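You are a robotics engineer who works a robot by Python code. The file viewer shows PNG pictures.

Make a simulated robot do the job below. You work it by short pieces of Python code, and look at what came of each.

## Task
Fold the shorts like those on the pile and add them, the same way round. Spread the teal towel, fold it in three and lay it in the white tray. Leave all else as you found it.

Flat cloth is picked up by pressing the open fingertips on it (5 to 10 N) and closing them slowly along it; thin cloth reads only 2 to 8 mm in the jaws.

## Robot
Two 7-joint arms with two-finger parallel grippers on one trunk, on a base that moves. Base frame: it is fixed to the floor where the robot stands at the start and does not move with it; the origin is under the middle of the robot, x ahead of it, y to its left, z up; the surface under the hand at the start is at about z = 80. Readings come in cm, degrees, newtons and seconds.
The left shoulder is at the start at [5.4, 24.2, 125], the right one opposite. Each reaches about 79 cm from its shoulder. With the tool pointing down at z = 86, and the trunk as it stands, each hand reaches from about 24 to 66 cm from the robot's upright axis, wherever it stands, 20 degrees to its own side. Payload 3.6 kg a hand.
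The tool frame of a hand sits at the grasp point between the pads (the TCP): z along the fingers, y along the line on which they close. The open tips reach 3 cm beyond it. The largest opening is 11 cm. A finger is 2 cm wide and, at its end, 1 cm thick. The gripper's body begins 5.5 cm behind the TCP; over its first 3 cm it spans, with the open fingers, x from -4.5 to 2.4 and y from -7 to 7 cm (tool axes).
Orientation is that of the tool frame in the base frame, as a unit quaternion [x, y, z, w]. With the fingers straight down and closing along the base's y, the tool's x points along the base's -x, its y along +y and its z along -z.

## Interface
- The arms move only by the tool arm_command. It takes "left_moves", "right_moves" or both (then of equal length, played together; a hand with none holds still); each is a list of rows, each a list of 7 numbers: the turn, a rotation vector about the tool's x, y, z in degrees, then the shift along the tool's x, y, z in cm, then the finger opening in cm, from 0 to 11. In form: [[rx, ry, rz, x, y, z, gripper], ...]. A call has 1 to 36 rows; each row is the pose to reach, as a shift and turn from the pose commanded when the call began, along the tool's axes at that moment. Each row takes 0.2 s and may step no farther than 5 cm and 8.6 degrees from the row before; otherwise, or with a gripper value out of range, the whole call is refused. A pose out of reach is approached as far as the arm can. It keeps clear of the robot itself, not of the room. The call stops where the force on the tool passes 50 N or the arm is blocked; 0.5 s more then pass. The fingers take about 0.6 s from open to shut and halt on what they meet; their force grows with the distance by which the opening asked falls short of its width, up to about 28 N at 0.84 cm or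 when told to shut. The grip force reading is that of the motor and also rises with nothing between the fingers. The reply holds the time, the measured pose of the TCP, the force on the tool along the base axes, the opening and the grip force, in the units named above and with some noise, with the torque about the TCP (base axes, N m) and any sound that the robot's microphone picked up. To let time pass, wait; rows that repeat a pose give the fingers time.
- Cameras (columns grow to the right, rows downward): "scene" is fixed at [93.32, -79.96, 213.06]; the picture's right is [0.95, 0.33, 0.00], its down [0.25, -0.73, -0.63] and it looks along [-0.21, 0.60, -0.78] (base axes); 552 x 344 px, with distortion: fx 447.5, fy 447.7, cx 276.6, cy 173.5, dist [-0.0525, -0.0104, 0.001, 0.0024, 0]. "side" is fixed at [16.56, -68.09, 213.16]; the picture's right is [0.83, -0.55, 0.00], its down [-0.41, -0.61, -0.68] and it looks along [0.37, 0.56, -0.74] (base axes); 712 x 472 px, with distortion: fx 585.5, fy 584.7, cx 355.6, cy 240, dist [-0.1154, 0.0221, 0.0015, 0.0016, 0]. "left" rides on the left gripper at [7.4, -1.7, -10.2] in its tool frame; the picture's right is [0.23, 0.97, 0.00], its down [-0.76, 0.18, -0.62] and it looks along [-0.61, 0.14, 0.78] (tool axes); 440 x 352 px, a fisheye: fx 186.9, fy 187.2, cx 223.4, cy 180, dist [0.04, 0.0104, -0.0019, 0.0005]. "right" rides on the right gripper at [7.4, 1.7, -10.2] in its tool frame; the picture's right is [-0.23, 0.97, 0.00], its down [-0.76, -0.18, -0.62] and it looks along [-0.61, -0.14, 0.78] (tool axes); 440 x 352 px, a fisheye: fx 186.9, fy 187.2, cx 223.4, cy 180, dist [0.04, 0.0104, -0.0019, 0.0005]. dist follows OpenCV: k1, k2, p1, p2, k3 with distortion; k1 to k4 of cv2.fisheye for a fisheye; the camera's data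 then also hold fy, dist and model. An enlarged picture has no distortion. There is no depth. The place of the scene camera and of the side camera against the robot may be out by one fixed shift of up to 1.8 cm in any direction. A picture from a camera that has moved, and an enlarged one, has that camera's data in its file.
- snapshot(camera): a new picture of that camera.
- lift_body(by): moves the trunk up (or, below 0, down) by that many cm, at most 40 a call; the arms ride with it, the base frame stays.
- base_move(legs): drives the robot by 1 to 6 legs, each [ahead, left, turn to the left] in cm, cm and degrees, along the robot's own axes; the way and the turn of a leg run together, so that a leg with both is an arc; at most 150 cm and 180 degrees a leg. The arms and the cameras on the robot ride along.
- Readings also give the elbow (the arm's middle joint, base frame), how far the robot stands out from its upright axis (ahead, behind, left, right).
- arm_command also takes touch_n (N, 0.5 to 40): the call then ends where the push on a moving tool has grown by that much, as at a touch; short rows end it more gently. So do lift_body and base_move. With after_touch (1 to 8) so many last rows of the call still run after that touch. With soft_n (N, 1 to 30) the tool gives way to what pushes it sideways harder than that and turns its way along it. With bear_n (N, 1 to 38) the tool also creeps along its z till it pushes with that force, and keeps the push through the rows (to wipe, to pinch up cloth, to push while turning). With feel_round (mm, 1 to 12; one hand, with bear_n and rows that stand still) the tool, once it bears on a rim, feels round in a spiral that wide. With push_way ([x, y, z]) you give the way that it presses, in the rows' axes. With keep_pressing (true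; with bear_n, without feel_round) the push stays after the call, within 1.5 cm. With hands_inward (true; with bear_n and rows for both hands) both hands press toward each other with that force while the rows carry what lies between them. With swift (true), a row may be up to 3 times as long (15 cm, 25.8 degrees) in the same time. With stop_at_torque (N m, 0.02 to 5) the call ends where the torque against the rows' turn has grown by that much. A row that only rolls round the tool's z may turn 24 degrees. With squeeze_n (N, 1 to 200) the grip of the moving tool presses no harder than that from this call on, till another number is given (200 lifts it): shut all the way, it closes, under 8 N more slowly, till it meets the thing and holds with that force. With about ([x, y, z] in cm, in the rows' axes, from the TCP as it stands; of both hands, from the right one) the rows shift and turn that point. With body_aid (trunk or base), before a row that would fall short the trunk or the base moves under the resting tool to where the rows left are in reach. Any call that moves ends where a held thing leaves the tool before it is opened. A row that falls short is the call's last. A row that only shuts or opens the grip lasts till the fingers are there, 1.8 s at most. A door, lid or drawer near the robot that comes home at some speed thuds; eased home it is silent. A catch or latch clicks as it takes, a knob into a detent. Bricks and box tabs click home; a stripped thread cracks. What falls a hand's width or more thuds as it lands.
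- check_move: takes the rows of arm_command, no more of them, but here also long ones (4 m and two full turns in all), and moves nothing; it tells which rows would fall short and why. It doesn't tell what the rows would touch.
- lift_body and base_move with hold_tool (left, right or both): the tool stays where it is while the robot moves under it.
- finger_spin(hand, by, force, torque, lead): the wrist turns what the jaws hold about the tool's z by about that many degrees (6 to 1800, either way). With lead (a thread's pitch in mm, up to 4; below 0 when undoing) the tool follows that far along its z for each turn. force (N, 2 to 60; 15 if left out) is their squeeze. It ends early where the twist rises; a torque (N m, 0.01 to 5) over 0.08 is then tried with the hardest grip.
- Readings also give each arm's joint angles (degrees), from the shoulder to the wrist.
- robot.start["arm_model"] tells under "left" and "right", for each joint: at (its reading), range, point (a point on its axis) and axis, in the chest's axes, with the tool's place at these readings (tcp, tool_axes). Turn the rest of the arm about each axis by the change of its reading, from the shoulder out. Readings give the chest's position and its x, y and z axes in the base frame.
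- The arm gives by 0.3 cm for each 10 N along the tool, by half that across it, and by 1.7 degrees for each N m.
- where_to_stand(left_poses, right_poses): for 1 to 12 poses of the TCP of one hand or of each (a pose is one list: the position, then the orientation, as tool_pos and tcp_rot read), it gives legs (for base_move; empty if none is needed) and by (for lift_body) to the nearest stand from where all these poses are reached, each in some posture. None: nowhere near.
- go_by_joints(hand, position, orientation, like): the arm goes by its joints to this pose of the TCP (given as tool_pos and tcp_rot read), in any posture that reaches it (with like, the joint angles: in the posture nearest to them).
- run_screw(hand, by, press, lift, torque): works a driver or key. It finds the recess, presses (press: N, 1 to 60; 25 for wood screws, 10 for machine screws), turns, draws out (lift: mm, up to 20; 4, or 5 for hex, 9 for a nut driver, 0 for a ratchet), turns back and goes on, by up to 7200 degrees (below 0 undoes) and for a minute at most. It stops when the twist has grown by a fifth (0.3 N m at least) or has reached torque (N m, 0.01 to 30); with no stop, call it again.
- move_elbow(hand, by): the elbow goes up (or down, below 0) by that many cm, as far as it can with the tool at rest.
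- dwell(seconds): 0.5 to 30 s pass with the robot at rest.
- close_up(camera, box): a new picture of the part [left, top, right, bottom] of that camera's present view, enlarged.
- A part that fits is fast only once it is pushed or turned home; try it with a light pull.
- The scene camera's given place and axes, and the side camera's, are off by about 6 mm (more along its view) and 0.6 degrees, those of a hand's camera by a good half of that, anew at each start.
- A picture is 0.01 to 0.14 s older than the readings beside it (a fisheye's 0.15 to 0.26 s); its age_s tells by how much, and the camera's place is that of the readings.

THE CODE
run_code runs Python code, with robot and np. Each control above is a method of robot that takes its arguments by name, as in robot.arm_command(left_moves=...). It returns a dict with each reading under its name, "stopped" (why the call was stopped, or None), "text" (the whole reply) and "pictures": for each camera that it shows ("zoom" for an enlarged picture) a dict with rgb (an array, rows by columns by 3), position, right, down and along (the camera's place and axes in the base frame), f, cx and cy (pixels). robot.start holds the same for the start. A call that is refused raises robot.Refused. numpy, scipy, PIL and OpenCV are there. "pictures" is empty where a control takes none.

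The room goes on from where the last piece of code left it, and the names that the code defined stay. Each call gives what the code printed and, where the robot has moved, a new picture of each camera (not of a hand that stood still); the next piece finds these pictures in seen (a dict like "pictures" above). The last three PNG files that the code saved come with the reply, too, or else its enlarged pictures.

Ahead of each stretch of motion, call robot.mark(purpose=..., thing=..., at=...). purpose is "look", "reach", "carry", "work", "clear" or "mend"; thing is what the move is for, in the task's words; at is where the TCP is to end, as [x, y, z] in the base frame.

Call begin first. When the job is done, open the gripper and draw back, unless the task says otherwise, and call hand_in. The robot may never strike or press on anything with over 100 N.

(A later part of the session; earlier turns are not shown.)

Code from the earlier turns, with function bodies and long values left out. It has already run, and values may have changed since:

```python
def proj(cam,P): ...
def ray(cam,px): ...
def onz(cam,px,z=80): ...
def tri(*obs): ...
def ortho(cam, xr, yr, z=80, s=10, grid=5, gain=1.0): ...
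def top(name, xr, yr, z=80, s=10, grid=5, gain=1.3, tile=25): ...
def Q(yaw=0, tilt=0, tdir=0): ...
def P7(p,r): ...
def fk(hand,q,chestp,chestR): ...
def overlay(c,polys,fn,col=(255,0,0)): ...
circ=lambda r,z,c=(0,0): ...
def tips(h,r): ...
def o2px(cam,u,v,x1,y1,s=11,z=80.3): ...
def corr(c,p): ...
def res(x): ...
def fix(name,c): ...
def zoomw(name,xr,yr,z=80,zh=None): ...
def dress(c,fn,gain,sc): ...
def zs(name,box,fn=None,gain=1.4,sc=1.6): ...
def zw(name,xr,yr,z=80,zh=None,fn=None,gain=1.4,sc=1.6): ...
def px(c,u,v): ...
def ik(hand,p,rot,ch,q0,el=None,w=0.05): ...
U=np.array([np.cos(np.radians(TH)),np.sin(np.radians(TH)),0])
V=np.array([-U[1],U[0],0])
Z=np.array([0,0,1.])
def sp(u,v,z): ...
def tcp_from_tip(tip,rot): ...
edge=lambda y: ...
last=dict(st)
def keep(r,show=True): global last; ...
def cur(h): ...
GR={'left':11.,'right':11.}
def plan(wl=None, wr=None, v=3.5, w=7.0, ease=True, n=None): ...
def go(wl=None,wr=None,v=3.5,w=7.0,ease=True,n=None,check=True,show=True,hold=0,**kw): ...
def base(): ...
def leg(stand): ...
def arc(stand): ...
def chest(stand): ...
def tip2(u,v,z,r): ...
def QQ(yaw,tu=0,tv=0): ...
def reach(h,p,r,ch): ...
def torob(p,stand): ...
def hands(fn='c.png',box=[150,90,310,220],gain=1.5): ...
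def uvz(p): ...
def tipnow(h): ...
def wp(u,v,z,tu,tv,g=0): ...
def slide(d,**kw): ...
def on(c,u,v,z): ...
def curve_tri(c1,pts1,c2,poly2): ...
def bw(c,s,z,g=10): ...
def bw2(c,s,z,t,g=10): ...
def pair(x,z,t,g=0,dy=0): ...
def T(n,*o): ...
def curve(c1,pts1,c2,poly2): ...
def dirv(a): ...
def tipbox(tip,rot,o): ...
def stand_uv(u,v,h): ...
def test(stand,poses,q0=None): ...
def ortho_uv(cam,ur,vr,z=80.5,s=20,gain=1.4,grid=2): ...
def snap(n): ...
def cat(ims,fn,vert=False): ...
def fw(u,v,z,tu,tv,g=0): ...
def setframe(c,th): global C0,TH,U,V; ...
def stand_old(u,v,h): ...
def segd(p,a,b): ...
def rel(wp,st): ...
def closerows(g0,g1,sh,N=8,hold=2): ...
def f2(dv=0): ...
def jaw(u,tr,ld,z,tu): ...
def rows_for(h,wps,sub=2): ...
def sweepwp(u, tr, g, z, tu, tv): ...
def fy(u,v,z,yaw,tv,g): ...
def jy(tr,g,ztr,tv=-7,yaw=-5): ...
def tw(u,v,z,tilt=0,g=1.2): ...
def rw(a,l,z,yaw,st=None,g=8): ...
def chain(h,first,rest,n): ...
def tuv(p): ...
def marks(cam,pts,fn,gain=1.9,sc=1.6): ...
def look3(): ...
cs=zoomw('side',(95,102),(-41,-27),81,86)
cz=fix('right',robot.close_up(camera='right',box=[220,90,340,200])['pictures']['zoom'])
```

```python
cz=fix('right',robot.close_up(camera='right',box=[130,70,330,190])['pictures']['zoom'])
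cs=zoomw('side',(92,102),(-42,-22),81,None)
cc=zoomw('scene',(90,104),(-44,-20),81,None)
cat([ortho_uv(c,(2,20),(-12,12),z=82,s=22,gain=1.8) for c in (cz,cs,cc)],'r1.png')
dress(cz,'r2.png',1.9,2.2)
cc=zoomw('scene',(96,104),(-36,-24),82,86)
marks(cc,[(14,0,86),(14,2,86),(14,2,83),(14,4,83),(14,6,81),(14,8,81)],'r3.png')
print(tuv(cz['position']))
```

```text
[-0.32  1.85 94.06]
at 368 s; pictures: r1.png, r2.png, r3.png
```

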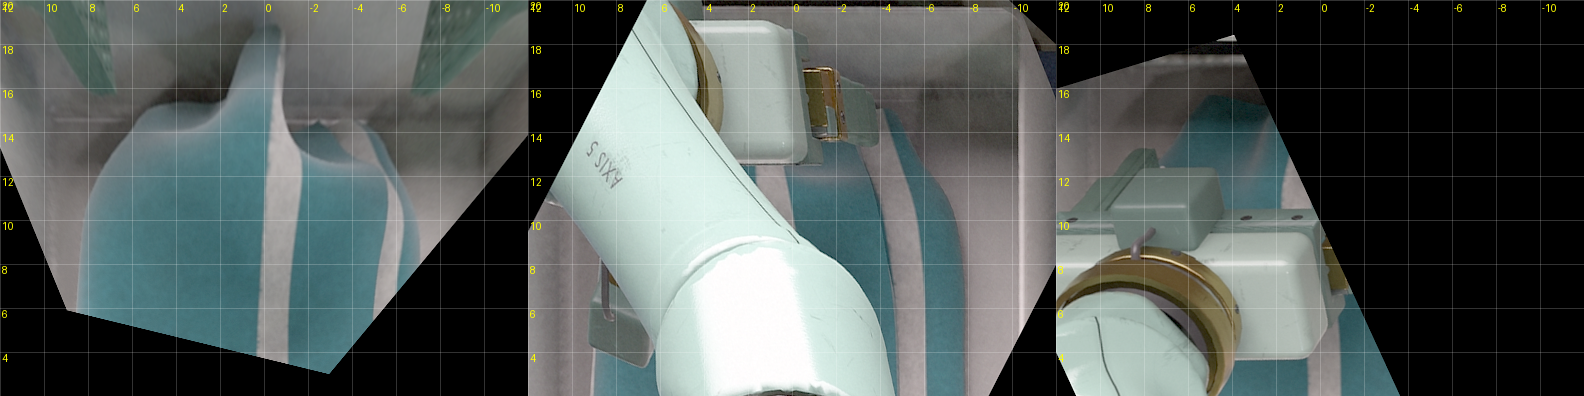

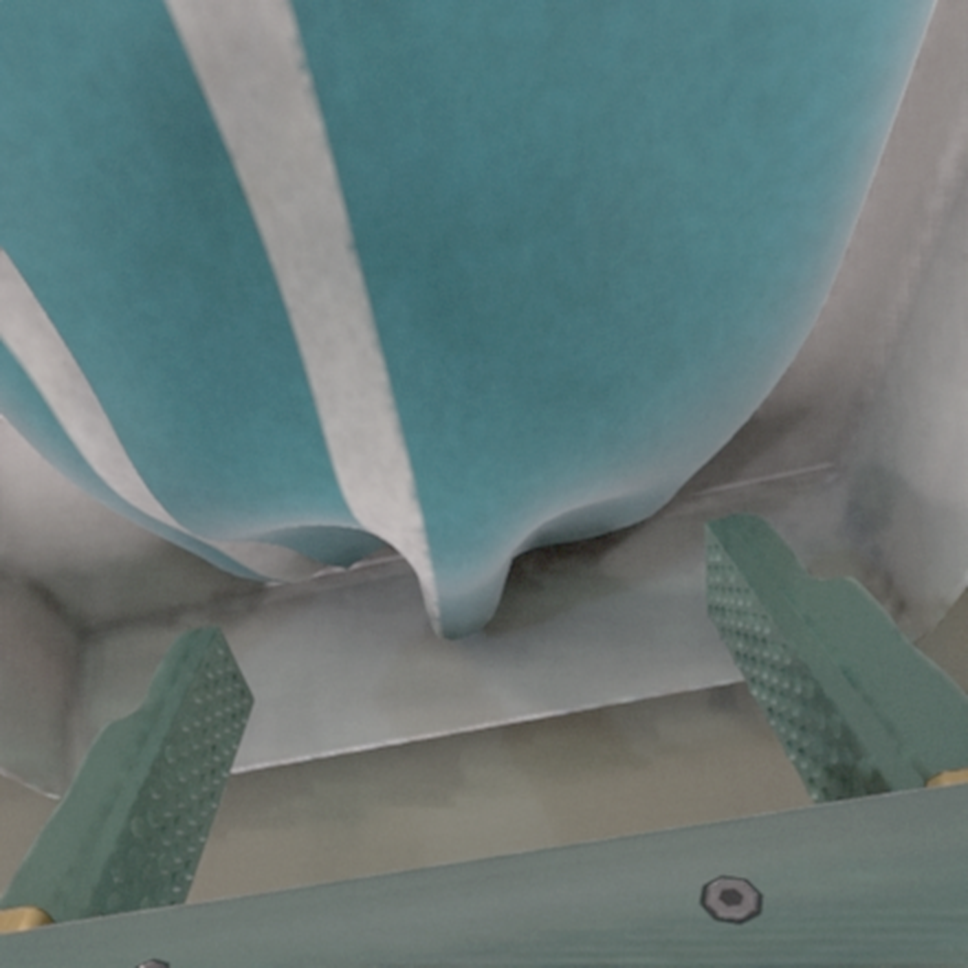

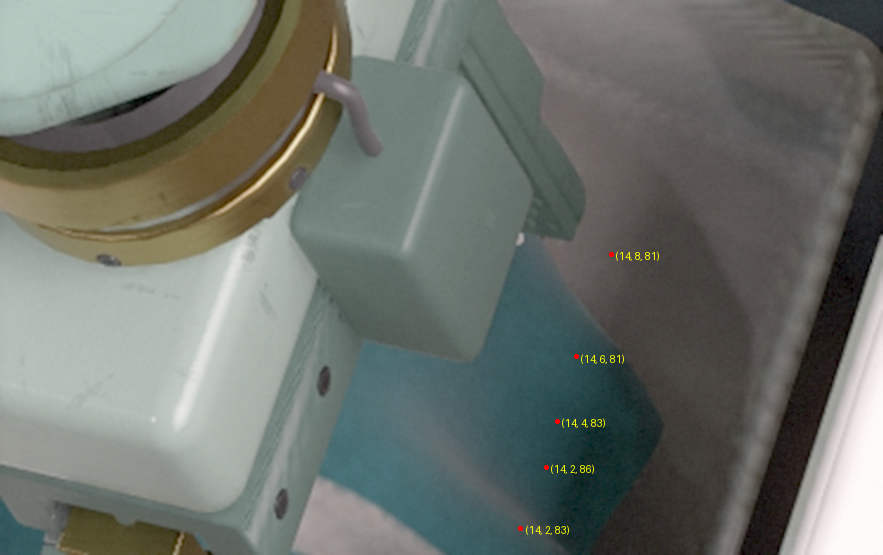

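```python
wps=[fw(13.2,0.8,84.4,19,0,6.4),fw(13.4,0.8,81.7,16,0,6.2)]
robot.mark(purpose='mend',thing='teal towel: spread its far end flat',at=list(map(float,fw(13.4,0.8,81.35,16,0,6.2)[0])))
r=go(None,wps,v=1.3,w=4,hold=1)
if r is not None and not r['stopped']:
    rr=cur('right')[1]; pw=[float(x) for x in rr.inv().apply(-Z)]
    r=keep(robot.arm_command(right_moves=[[0,0,0,0,0,0,6.2]]*7,bear_n=8,push_way=pw))
print(tuv(tipnow('right')),last['right_wrist_torque'])
look3()
```

```text
t 369.7 stopped: None base [21.33, -7.05, 48.1] chest [25.39, -2.71, 117.61]
  left [47.58, 19.38, 96.99] F [-1.5, -0.4, 1.8] open 8.06 gf 0.0 elb [27.3, 40.0, 113.81] q [92.2, 10.9, -86.0, 110.6, 123.3, -116.2, 88.1]
  right [99.99, -31.67, 84.63] F [-0.6, -0.4, 3.7] open 6.15 gf 0.1 elb [69.51, -36.49, 115.8] q [89.9, 90.1, -112.4, 64.1, -98.7, 55.8, -165.1]
   ["right joints allow a turn about the tool's z of: [330.0, 0.0]"]
t 371.4 stopped: None base [21.33, -7.05, 48.1] chest [25.39, -2.67, 117.62]
  left [47.57, 19.38, 96.99] F [-1.4, -0.3, 1.5] open 8.06 gf 0.1 elb [27.3, 40.0, 113.81] q [92.2, 10.9, -86.0, 110.6, 123.3, -116.2, 88.1]
  right [99.96, -31.68, 84.47] F [0.1, -0.5, 8.5] open 6.15 gf 0.1 elb [69.51, -36.49, 115.8] q [89.6, 90.0, -112.5, 64.2, -98.4, 55.2, -164.8]
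   ["right joints allow a turn about the tool's z of: [330.0, 0.0]"]
[13.37  0.88 81.59] [0.04, -0.12, 0.04]
at 371 s; pictures: scene, right, side, r1.png, r2.png, r3.png
```

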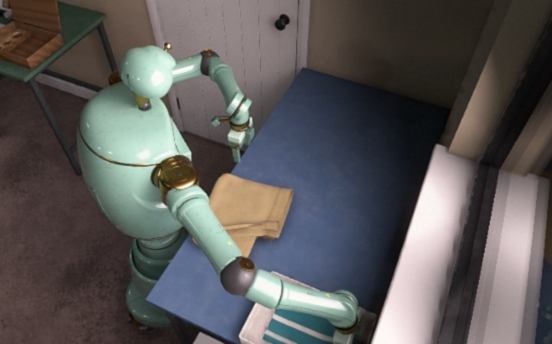

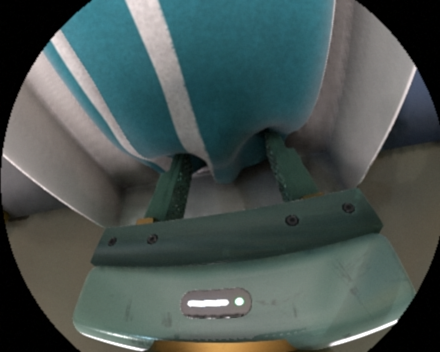

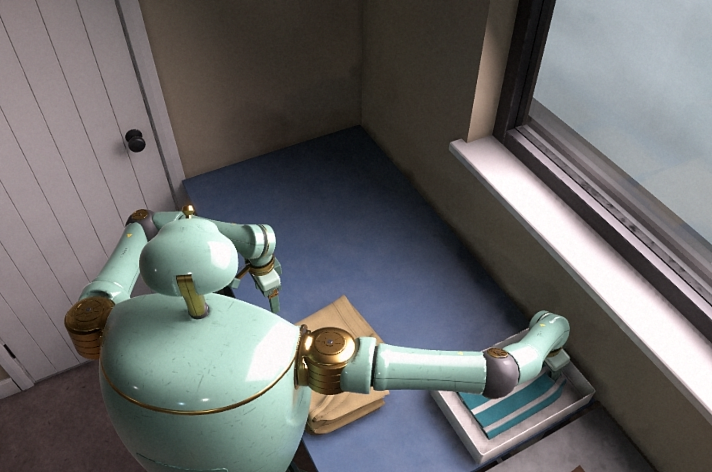

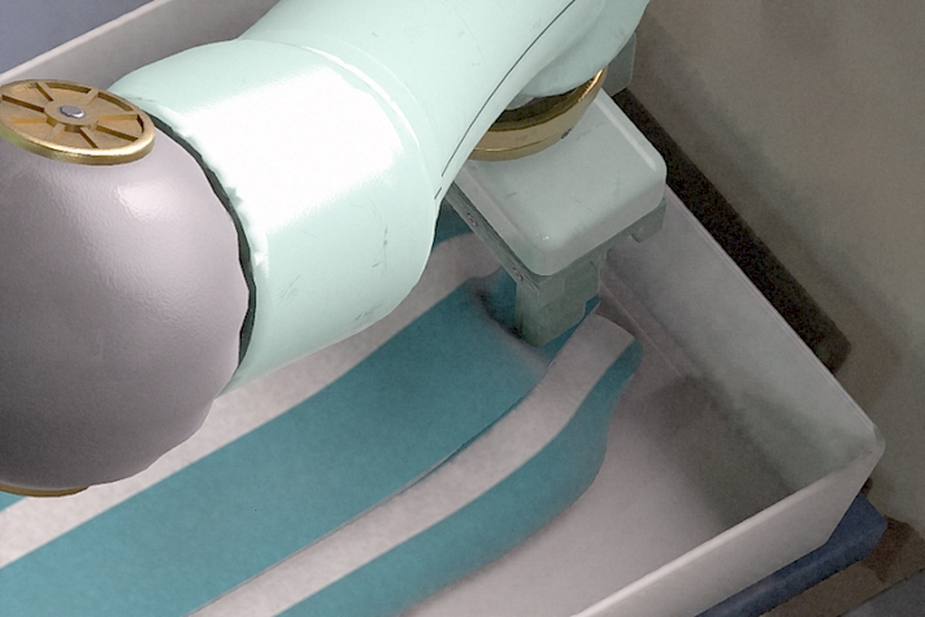

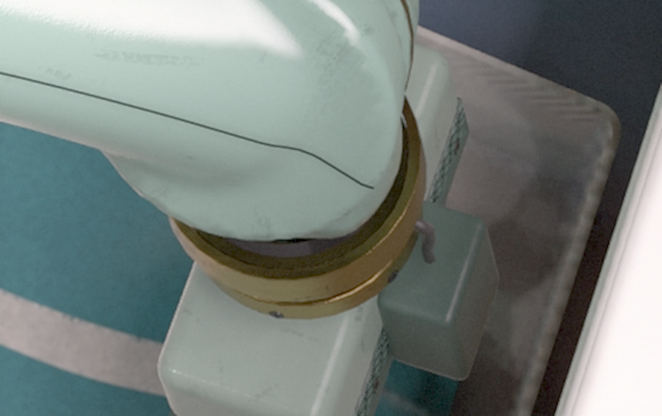

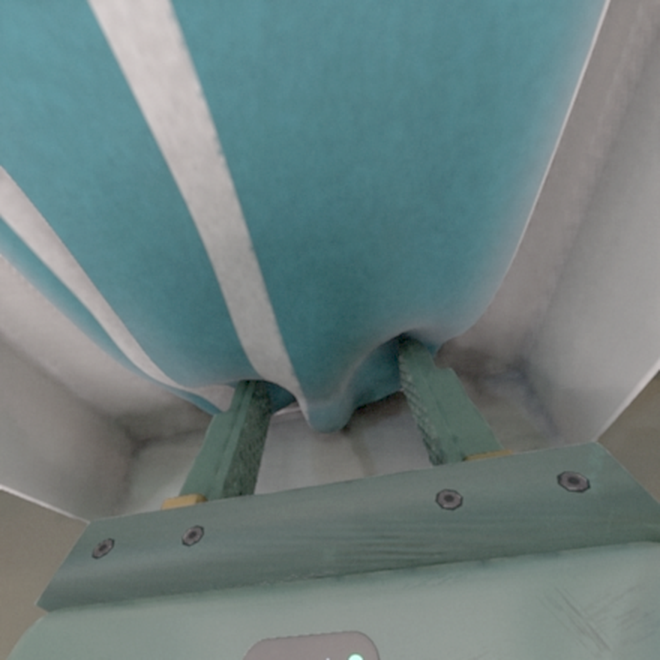

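```python
print(cur('right')[1].apply([0,1,0]),V)
r=keep(robot.arm_command(right_moves=closerows(6.2,9.6,-0.45,9,1),bear_n=8,push_way=pw)); GR['right']=9.6
print(tuv(tipnow('right')),last['right_wrist_torque'])
look3()
```

```text
[ 1.08990006e-01  9.94042514e-01 -8.11657481e-04] [0.10799936 0.99415096 0.        ]
t 374.0 stopped: None base [21.33, -7.05, 48.1] chest [25.35, -2.64, 117.62]
  left [47.54, 19.42, 97.01] F [-1.4, -0.1, 1.0] open 8.06 gf 0.1 elb [27.3, 40.0, 113.81] q [92.2, 10.9, -86.0, 110.6, 123.3, -116.2, 88.1]
  right [99.91, -32.05, 84.42] F [0.1, 1.8, 9.1] open 9.55 gf 0.0 elb [69.4, -36.49, 115.79] q [89.1, 90.1, -112.4, 63.7, -97.5, 54.9, -165.5]
   ["right joints allow a turn about the tool's z of: [330.0, 0.0]"]
[13.35  0.51 81.53] [-0.05, -0.09, 0.01]
at 374 s; pictures: scene, right, side, r1.png, r2.png, r3.png
```

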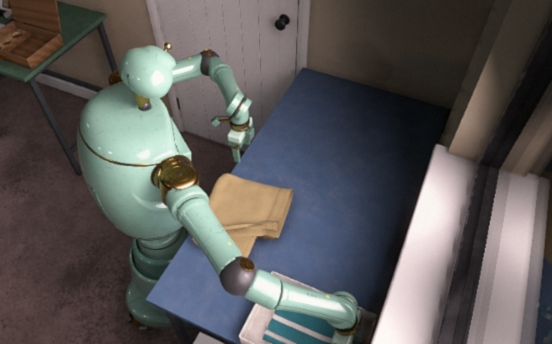

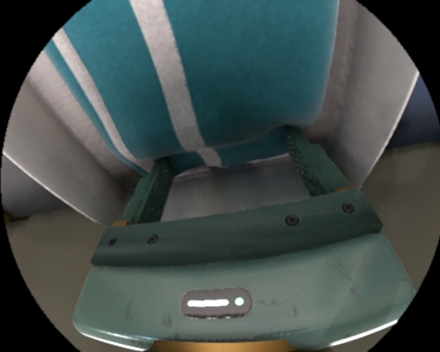

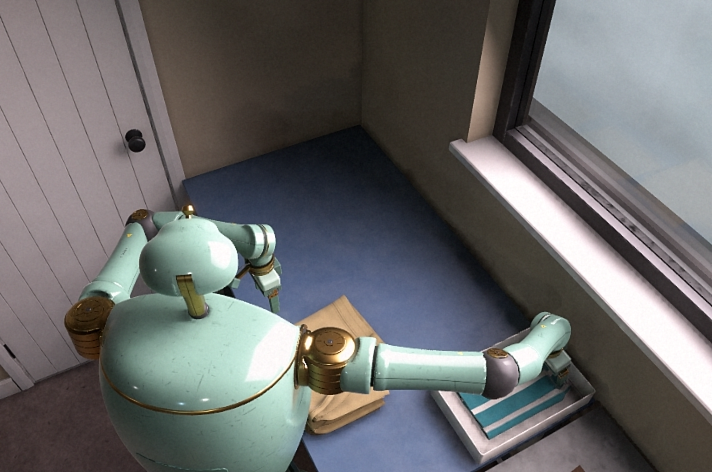

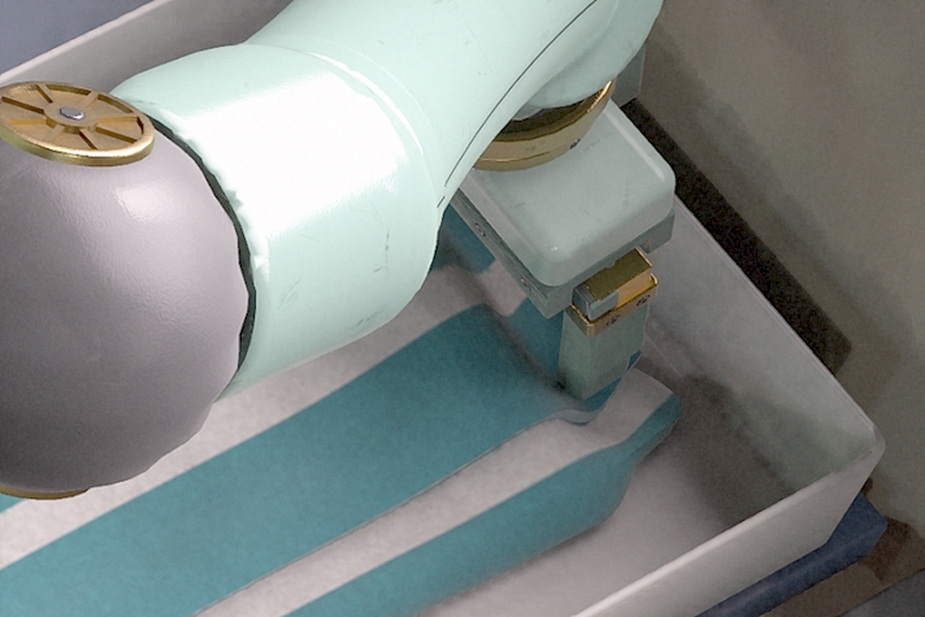

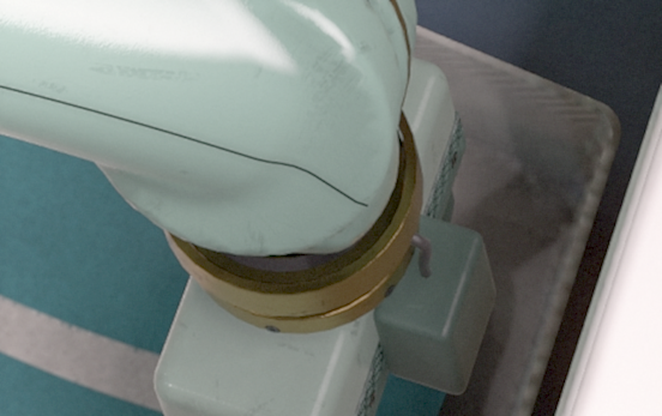

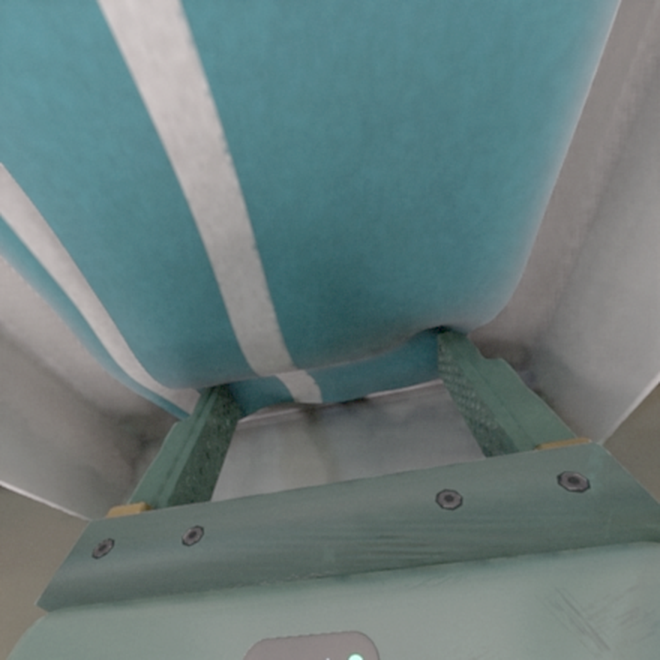

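```python
wps=[fw(12.9,0.5,84.3,16,0,9.6),fw(7,0.3,85.3,16,0,8),fw(1.2,0.3,83.6,16,0,7.0),fw(1.0,0.3,81.9,16,0,7.0)]
robot.mark(purpose='mend',thing='teal towel: slide it back to roll out its tucked end',at=list(map(float,fw(1.0,0.3,81.4,16,0,7.0)[0])))
r=go(None,wps,v=2.2,w=5,hold=0)
if r is not None and not r['stopped']:
    rr=cur('right')[1]; pw=[float(x) for x in rr.inv().apply(-Z)]
    r=keep(robot.arm_command(right_moves=[[0,0,0,0,0,0,7.0]]*8,bear_n=5,push_way=pw))
print(tuv(tipnow('right')),last['right_wrist_torque'])
def look4():
    cs=zoomw('side',(72,103),(-45,-18),81,None); dress(cs,'r1.png',1.6,1.5)
    cc=zoomw('scene',(88,104),(-40,-20),81,None)
    cz=fix('right',robot.close_up(camera='right',box=[120,60,330,260])['pictures']['zoom']); dress(cz,'r3.png',1.9,1.5)
    cs2=zoomw('side',(88,102),(-42,-22),81,None)
    cat([ortho_uv(c,(-4,18),(-12,12),z=81.3,s=22,gain=1.8) for c in (cz,cs2,cc)],'r2.png')
look4()
```

```text
t 376.5 stopped: None base [21.33, -7.05, 48.1] chest [25.39, -2.69, 117.61]
  left [47.57, 19.38, 97.01] F [-1.5, -0.1, 1.5] open 8.06 gf 0.0 elb [27.3, 40.0, 113.81] q [92.2, 10.9, -86.0, 110.7, 123.3, -116.2, 88.1]
  right [87.62, -31.01, 84.66] F [-0.4, -0.4, 3.5] open 6.97 gf 0.0 elb [61.4, -43.89, 117.69] q [89.5, 110.6, -111.5, 101.8, -123.6, 57.3, -140.8]
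   ["right joints allow a turn about the tool's z of: [350.0, -30.0]"]
t 378.2 stopped: None base [21.33, -7.05, 48.1] chest [25.4, -2.68, 117.6]
  left [47.58, 19.39, 97.0] F [-1.7, 0.0, 1.4] open 8.06 gf 0.0 elb [27.3, 40.0, 113.81] q [92.2, 10.9, -86.0, 110.7, 123.3, -116.2, 88.1]
  right [87.61, -30.99, 84.57] F [0.0, 0.0, 5.2] open 6.97 gf 0.2 elb [61.4, -43.89, 117.69] q [89.4, 110.5, -111.6, 101.8, -123.6, 57.0, -140.5]
   ["right joints allow a turn about the tool's z of: [350.0, -30.0]"]
[ 1.02  0.23 81.69] [-0.04, -0.16, 0.02]
at 378 s; pictures: scene, right, side, r1.png, r3.png, r2.png
```

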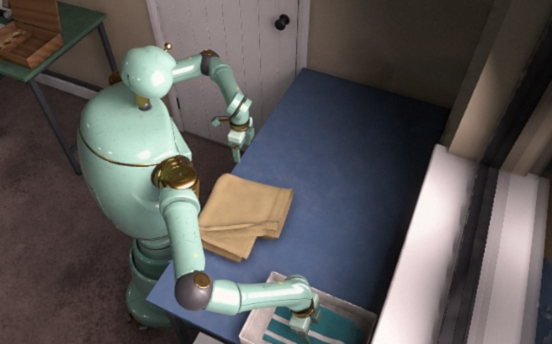

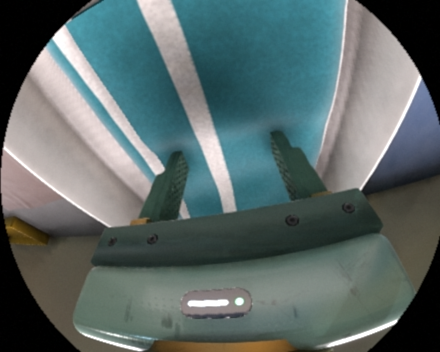

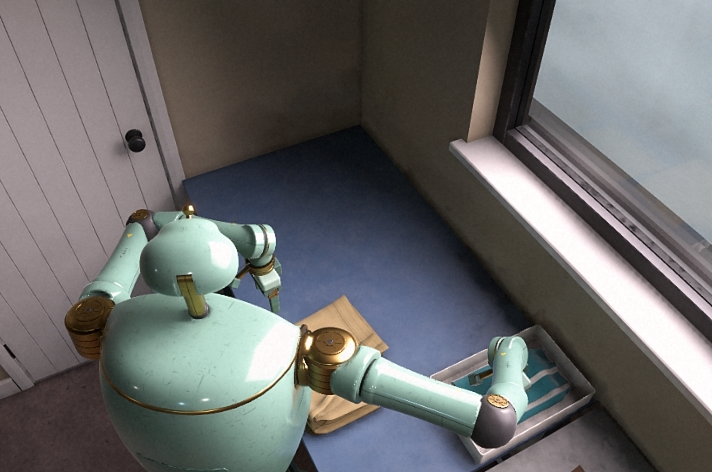

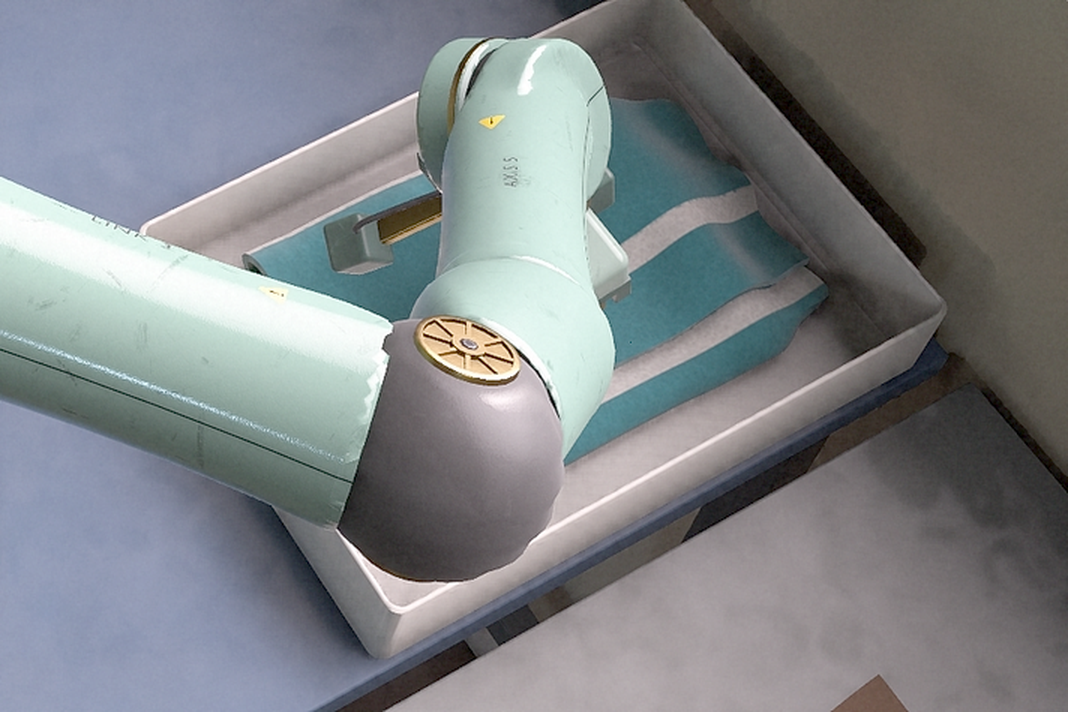

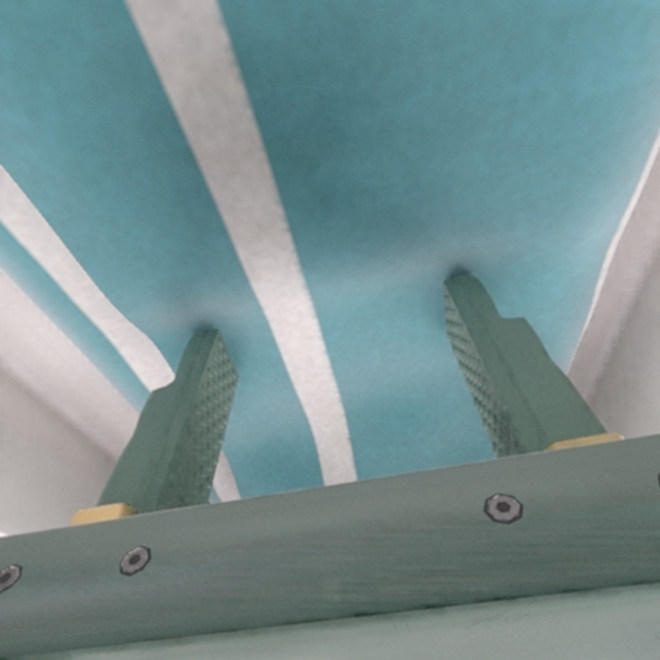

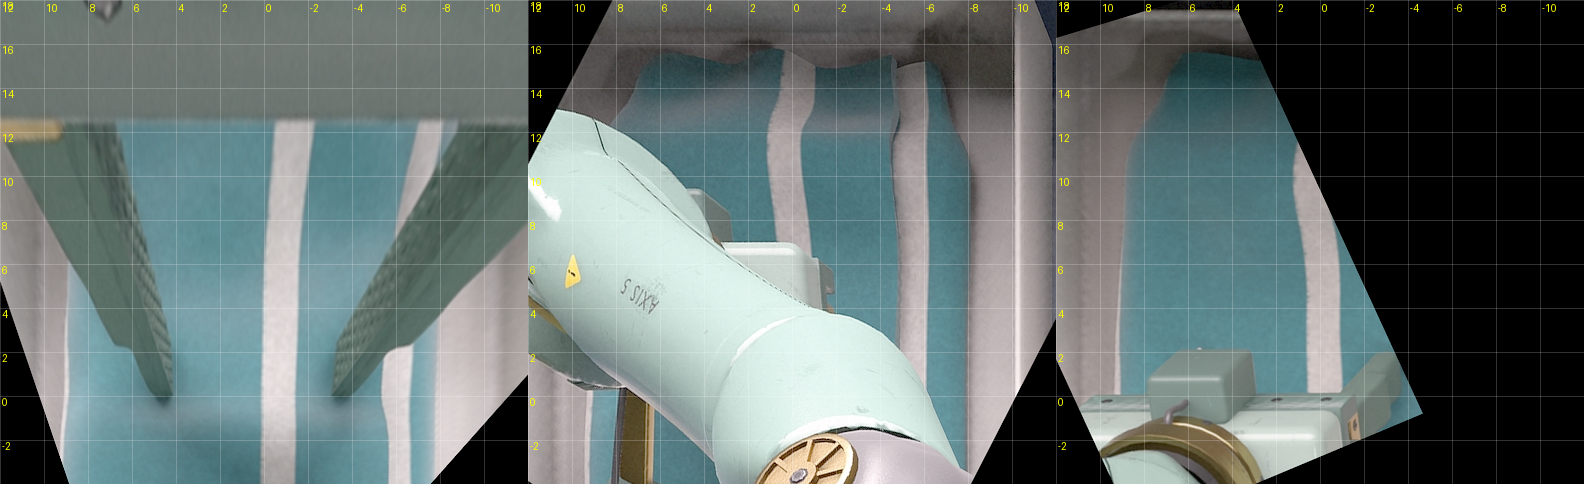

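```python
def drag(du,N,g,bear,hold=1):
    rr=cur('right')[1]; d=rr.inv().apply(U*du); pw=[float(x) for x in rr.inv().apply(-Z)]
    rows=[[0,0,0,*[round(float(x),3) for x in d*(i+1)/N],g] for i in range(N)]; rows+=[rows[-1]]*hold
    c=robot.check_move(right_moves=rows)['text']
    if 'every row is in reach' not in c: print(c); return None
    return keep(robot.arm_command(right_moves=rows,bear_n=bear,push_way=pw))
robot.mark(purpose='mend',thing='teal towel: slide it back to roll out its tucked end',at=list(map(float,cur('right')[0]-3.3*U)))
drag(-3.3,8,7.0,5)
print(tuv(tipnow('right')),last['right_wrist_torque'])
look4()
```

```text
t 380.3 stopped: None base [21.33, -7.05, 48.1] chest [25.4, -2.67, 117.61]
  left [47.58, 19.39, 97.0] F [-1.4, -0.2, 1.7] open 8.06 gf 0.1 elb [27.3, 40.0, 113.81] q [92.2, 10.9, -86.0, 110.7, 123.4, -116.2, 88.1]
  right [84.4, -30.66, 84.53] F [1.7, -0.5, 5.8] open 6.97 gf 0.1 elb [59.61, -44.9, 118.3] q [87.5, 114.3, -111.8, 109.5, -128.6, 56.7, -134.8]
   ["right joints allow a turn about the tool's z of: [350.0, -40.0]"]
[-2.2   0.21 81.65] [0.03, -0.13, 0.05]
at 380 s; pictures: scene, right, side, r1.png, r3.png, r2.png
```

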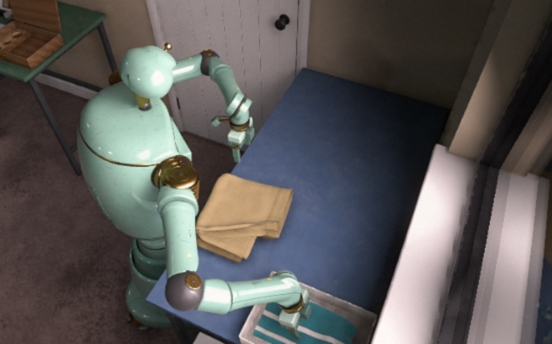

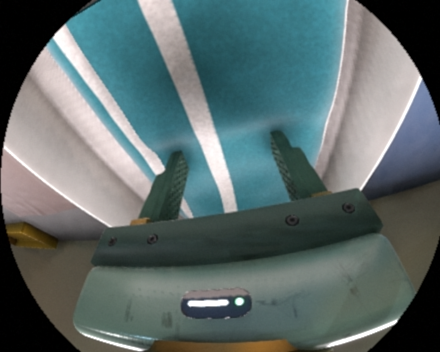

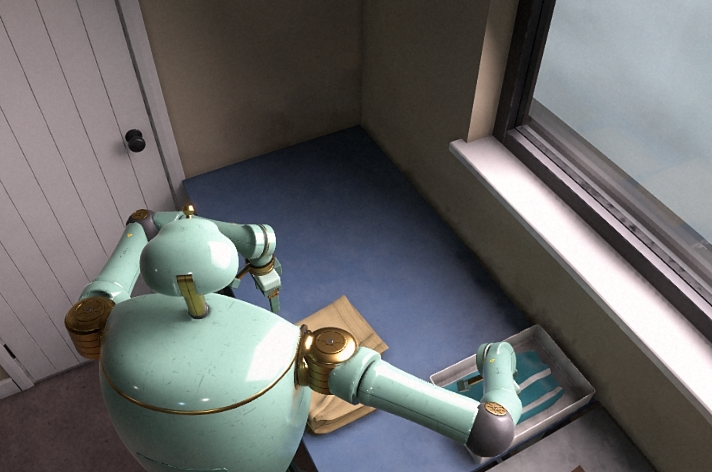

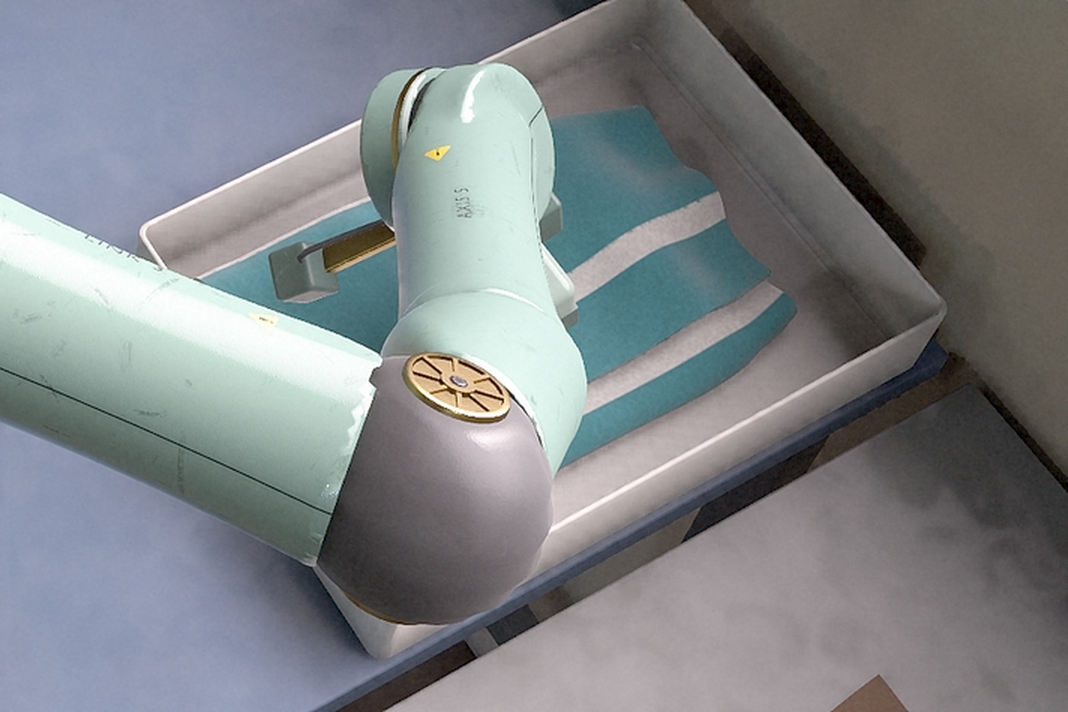

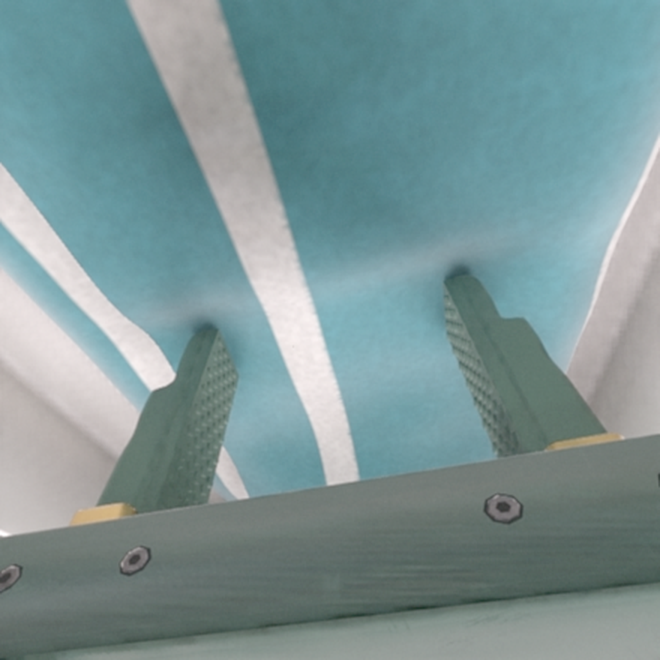

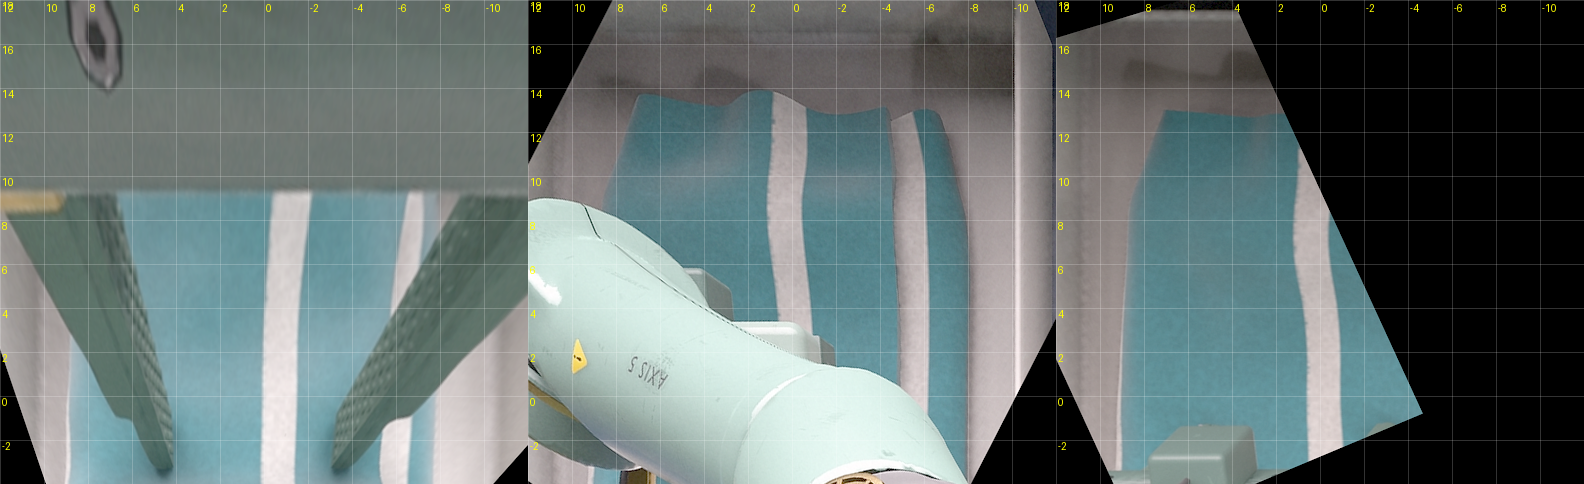

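```python
cs=zoomw('side',(92,102),(-42,-22),81,None); dress(cs,'r1.png',1.8,1.5)
cc=zoomw('scene',(68,86),(-42,-18),81,None); dress(cc,'r2.png',1.2,1.6)
cc=zoomw('scene',(90,104),(-36,-20),81,None); dress(cc,'r3.png',1.9,1.6)
```

```text
at 380 s; pictures: r1.png, r2.png, r3.png
```

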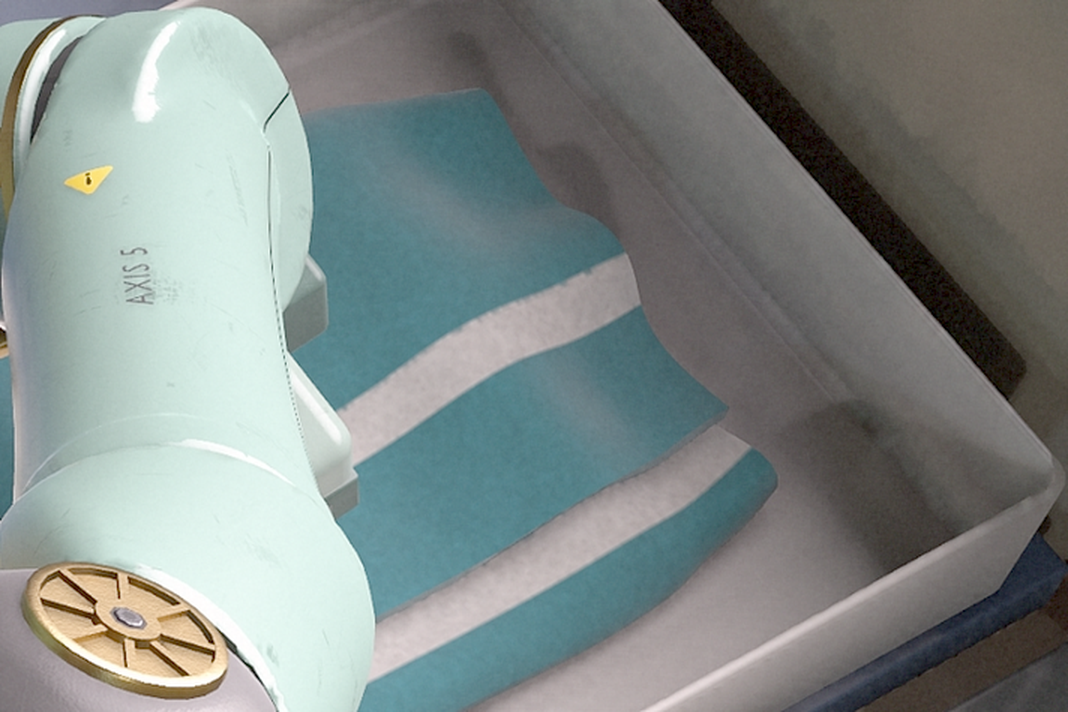

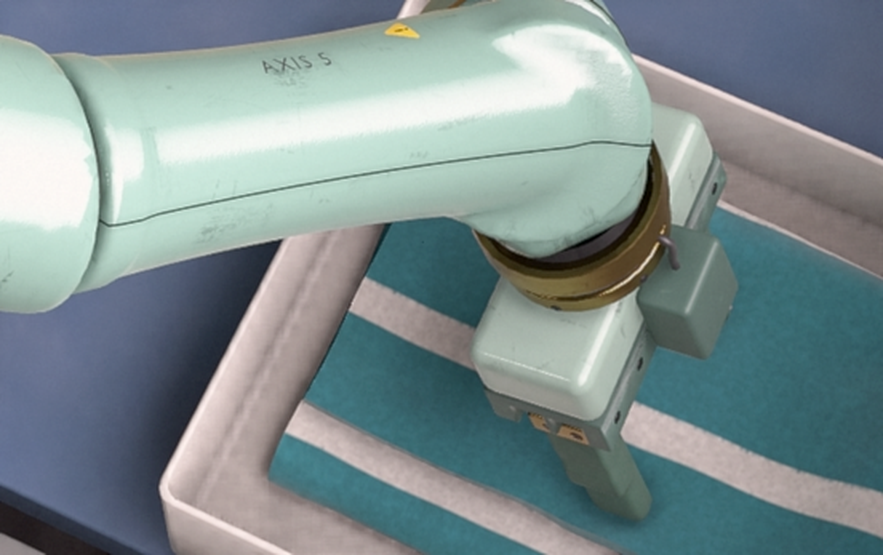

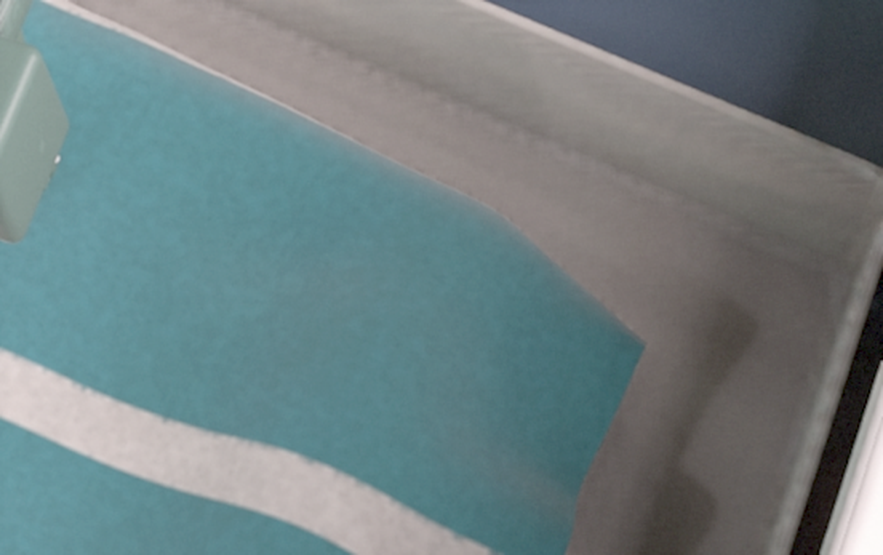

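```python
robot.mark(purpose='mend',thing='teal towel: slide it back to roll out its tucked end',at=list(map(float,cur('right')[0]-3.0*U)))
drag(-3.0,8,7.0,5)
print(tuv(tipnow('right')),last['right_wrist_torque'])
def look5():
    cs=zoomw('side',(88,102),(-42,-22),81,None); dress(cs,'r1.png',1.8,1.4)
    cn=zoomw('scene',(68,86),(-42,-18),81,None); dress(cn,'r3.png',1.2,1.4)
    cc=zoomw('scene',(86,104),(-40,-20),81,None)
    cat([ortho_uv(c,(-4,18),(-12,12),z=81.3,s=22,gain=1.8) for c in (cs,cc)],'r2.png')
look5()
```

```text
t 382.2 stopped: None base [21.33, -7.05, 48.1] chest [25.41, -2.68, 117.6]
  left [47.58, 19.38, 97.0] F [-1.4, -0.4, 1.4] open 8.06 gf 0.0 elb [27.3, 40.0, 113.81] q [92.2, 10.9, -86.0, 110.7, 123.4, -116.2, 88.1]
  right [81.44, -30.34, 84.57] F [1.4, -0.6, 5.0] open 6.97 gf 0.0 elb [58.1, -45.7, 119.0] q [85.9, 117.6, -112.3, 116.1, -133.2, 56.7, -129.9]
   ["right joints allow a turn about the tool's z of: [340.0, -130.0]"]
[-5.17  0.21 81.69] [0.02, -0.14, 0.04]
at 382 s; pictures: scene, right, side, r1.png, r3.png, r2.png
```

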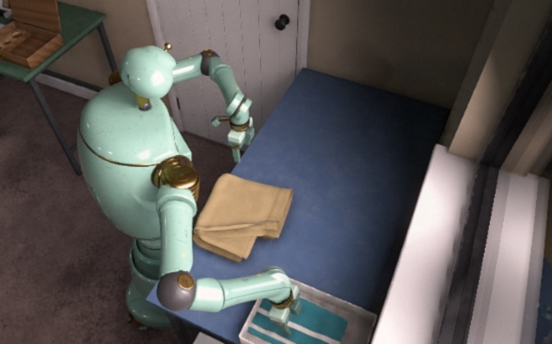

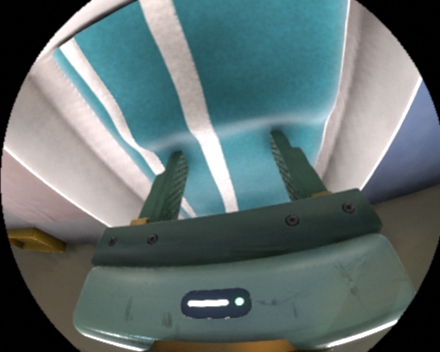

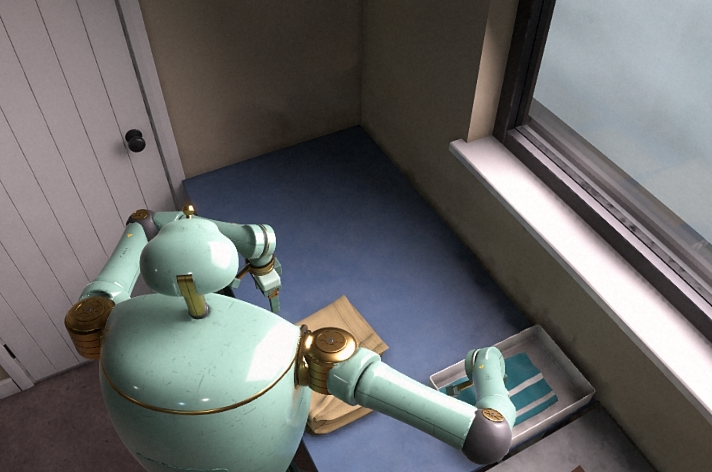

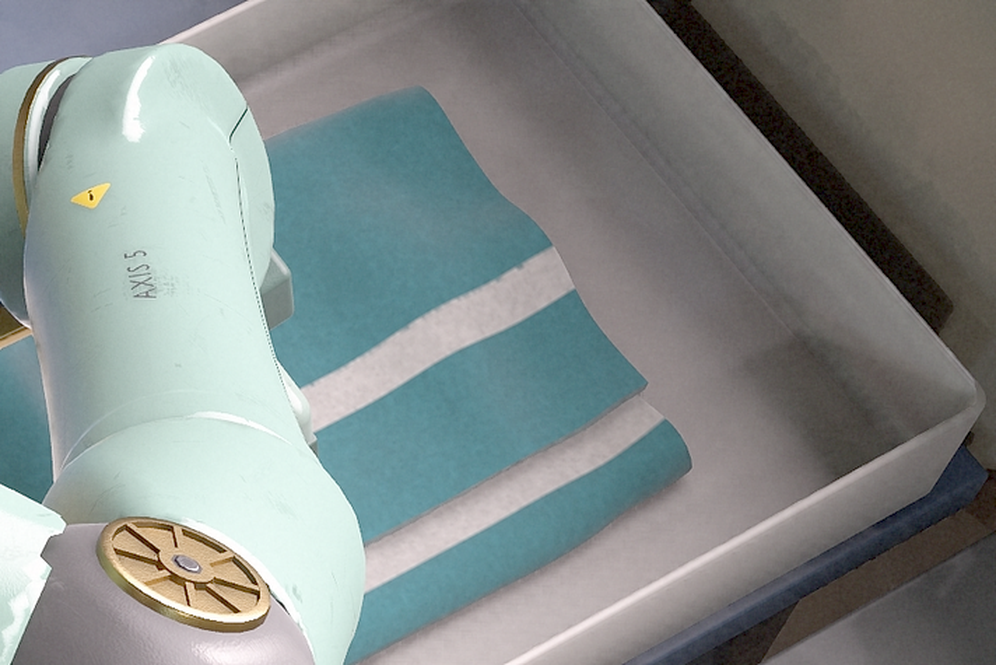

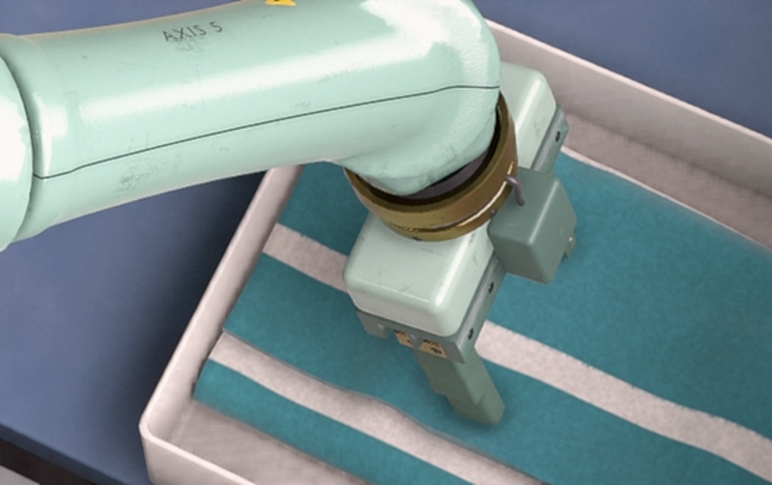

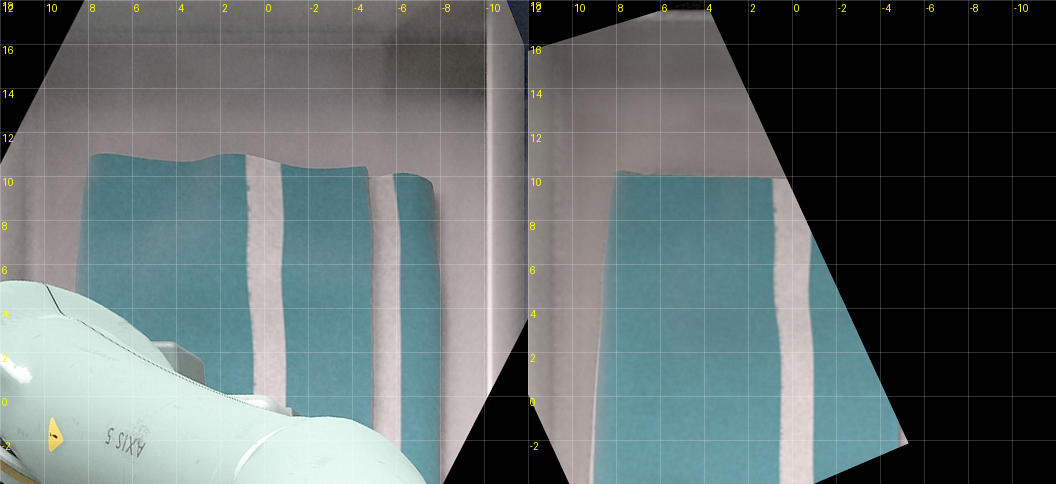

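```python
robot.mark(purpose='mend',thing='teal towel: slide it back to roll out its tucked end',at=list(map(float,cur('right')[0]-1.5*U)))
drag(-1.5,4,7.0,5)
print(tuv(tipnow('right')),last['right_wrist_torque'])
look5()
```

```text
t 383.4 stopped: None base [21.33, -7.05, 48.1] chest [25.41, -2.68, 117.6]
  left [47.58, 19.38, 97.0] F [-1.3, -0.7, 1.4] open 8.06 gf 0.0 elb [27.3, 40.0, 113.81] q [92.3, 10.9, -86.0, 110.7, 123.4, -116.2, 88.1]
  right [79.95, -30.2, 84.58] F [1.1, 0.2, 4.6] open 6.97 gf 0.1 elb [57.32, -45.97, 119.3] q [85.2, 119.2, -112.8, 119.2, -135.5, 56.7, -127.5]
   ["right joints allow a turn about the tool's z of: [340.0, -120.0]"]
[-6.68  0.19 81.7 ] [-0.06, -0.14, 0.01]
at 384 s; pictures: scene, right, side, r1.png, r3.png, r2.png
```

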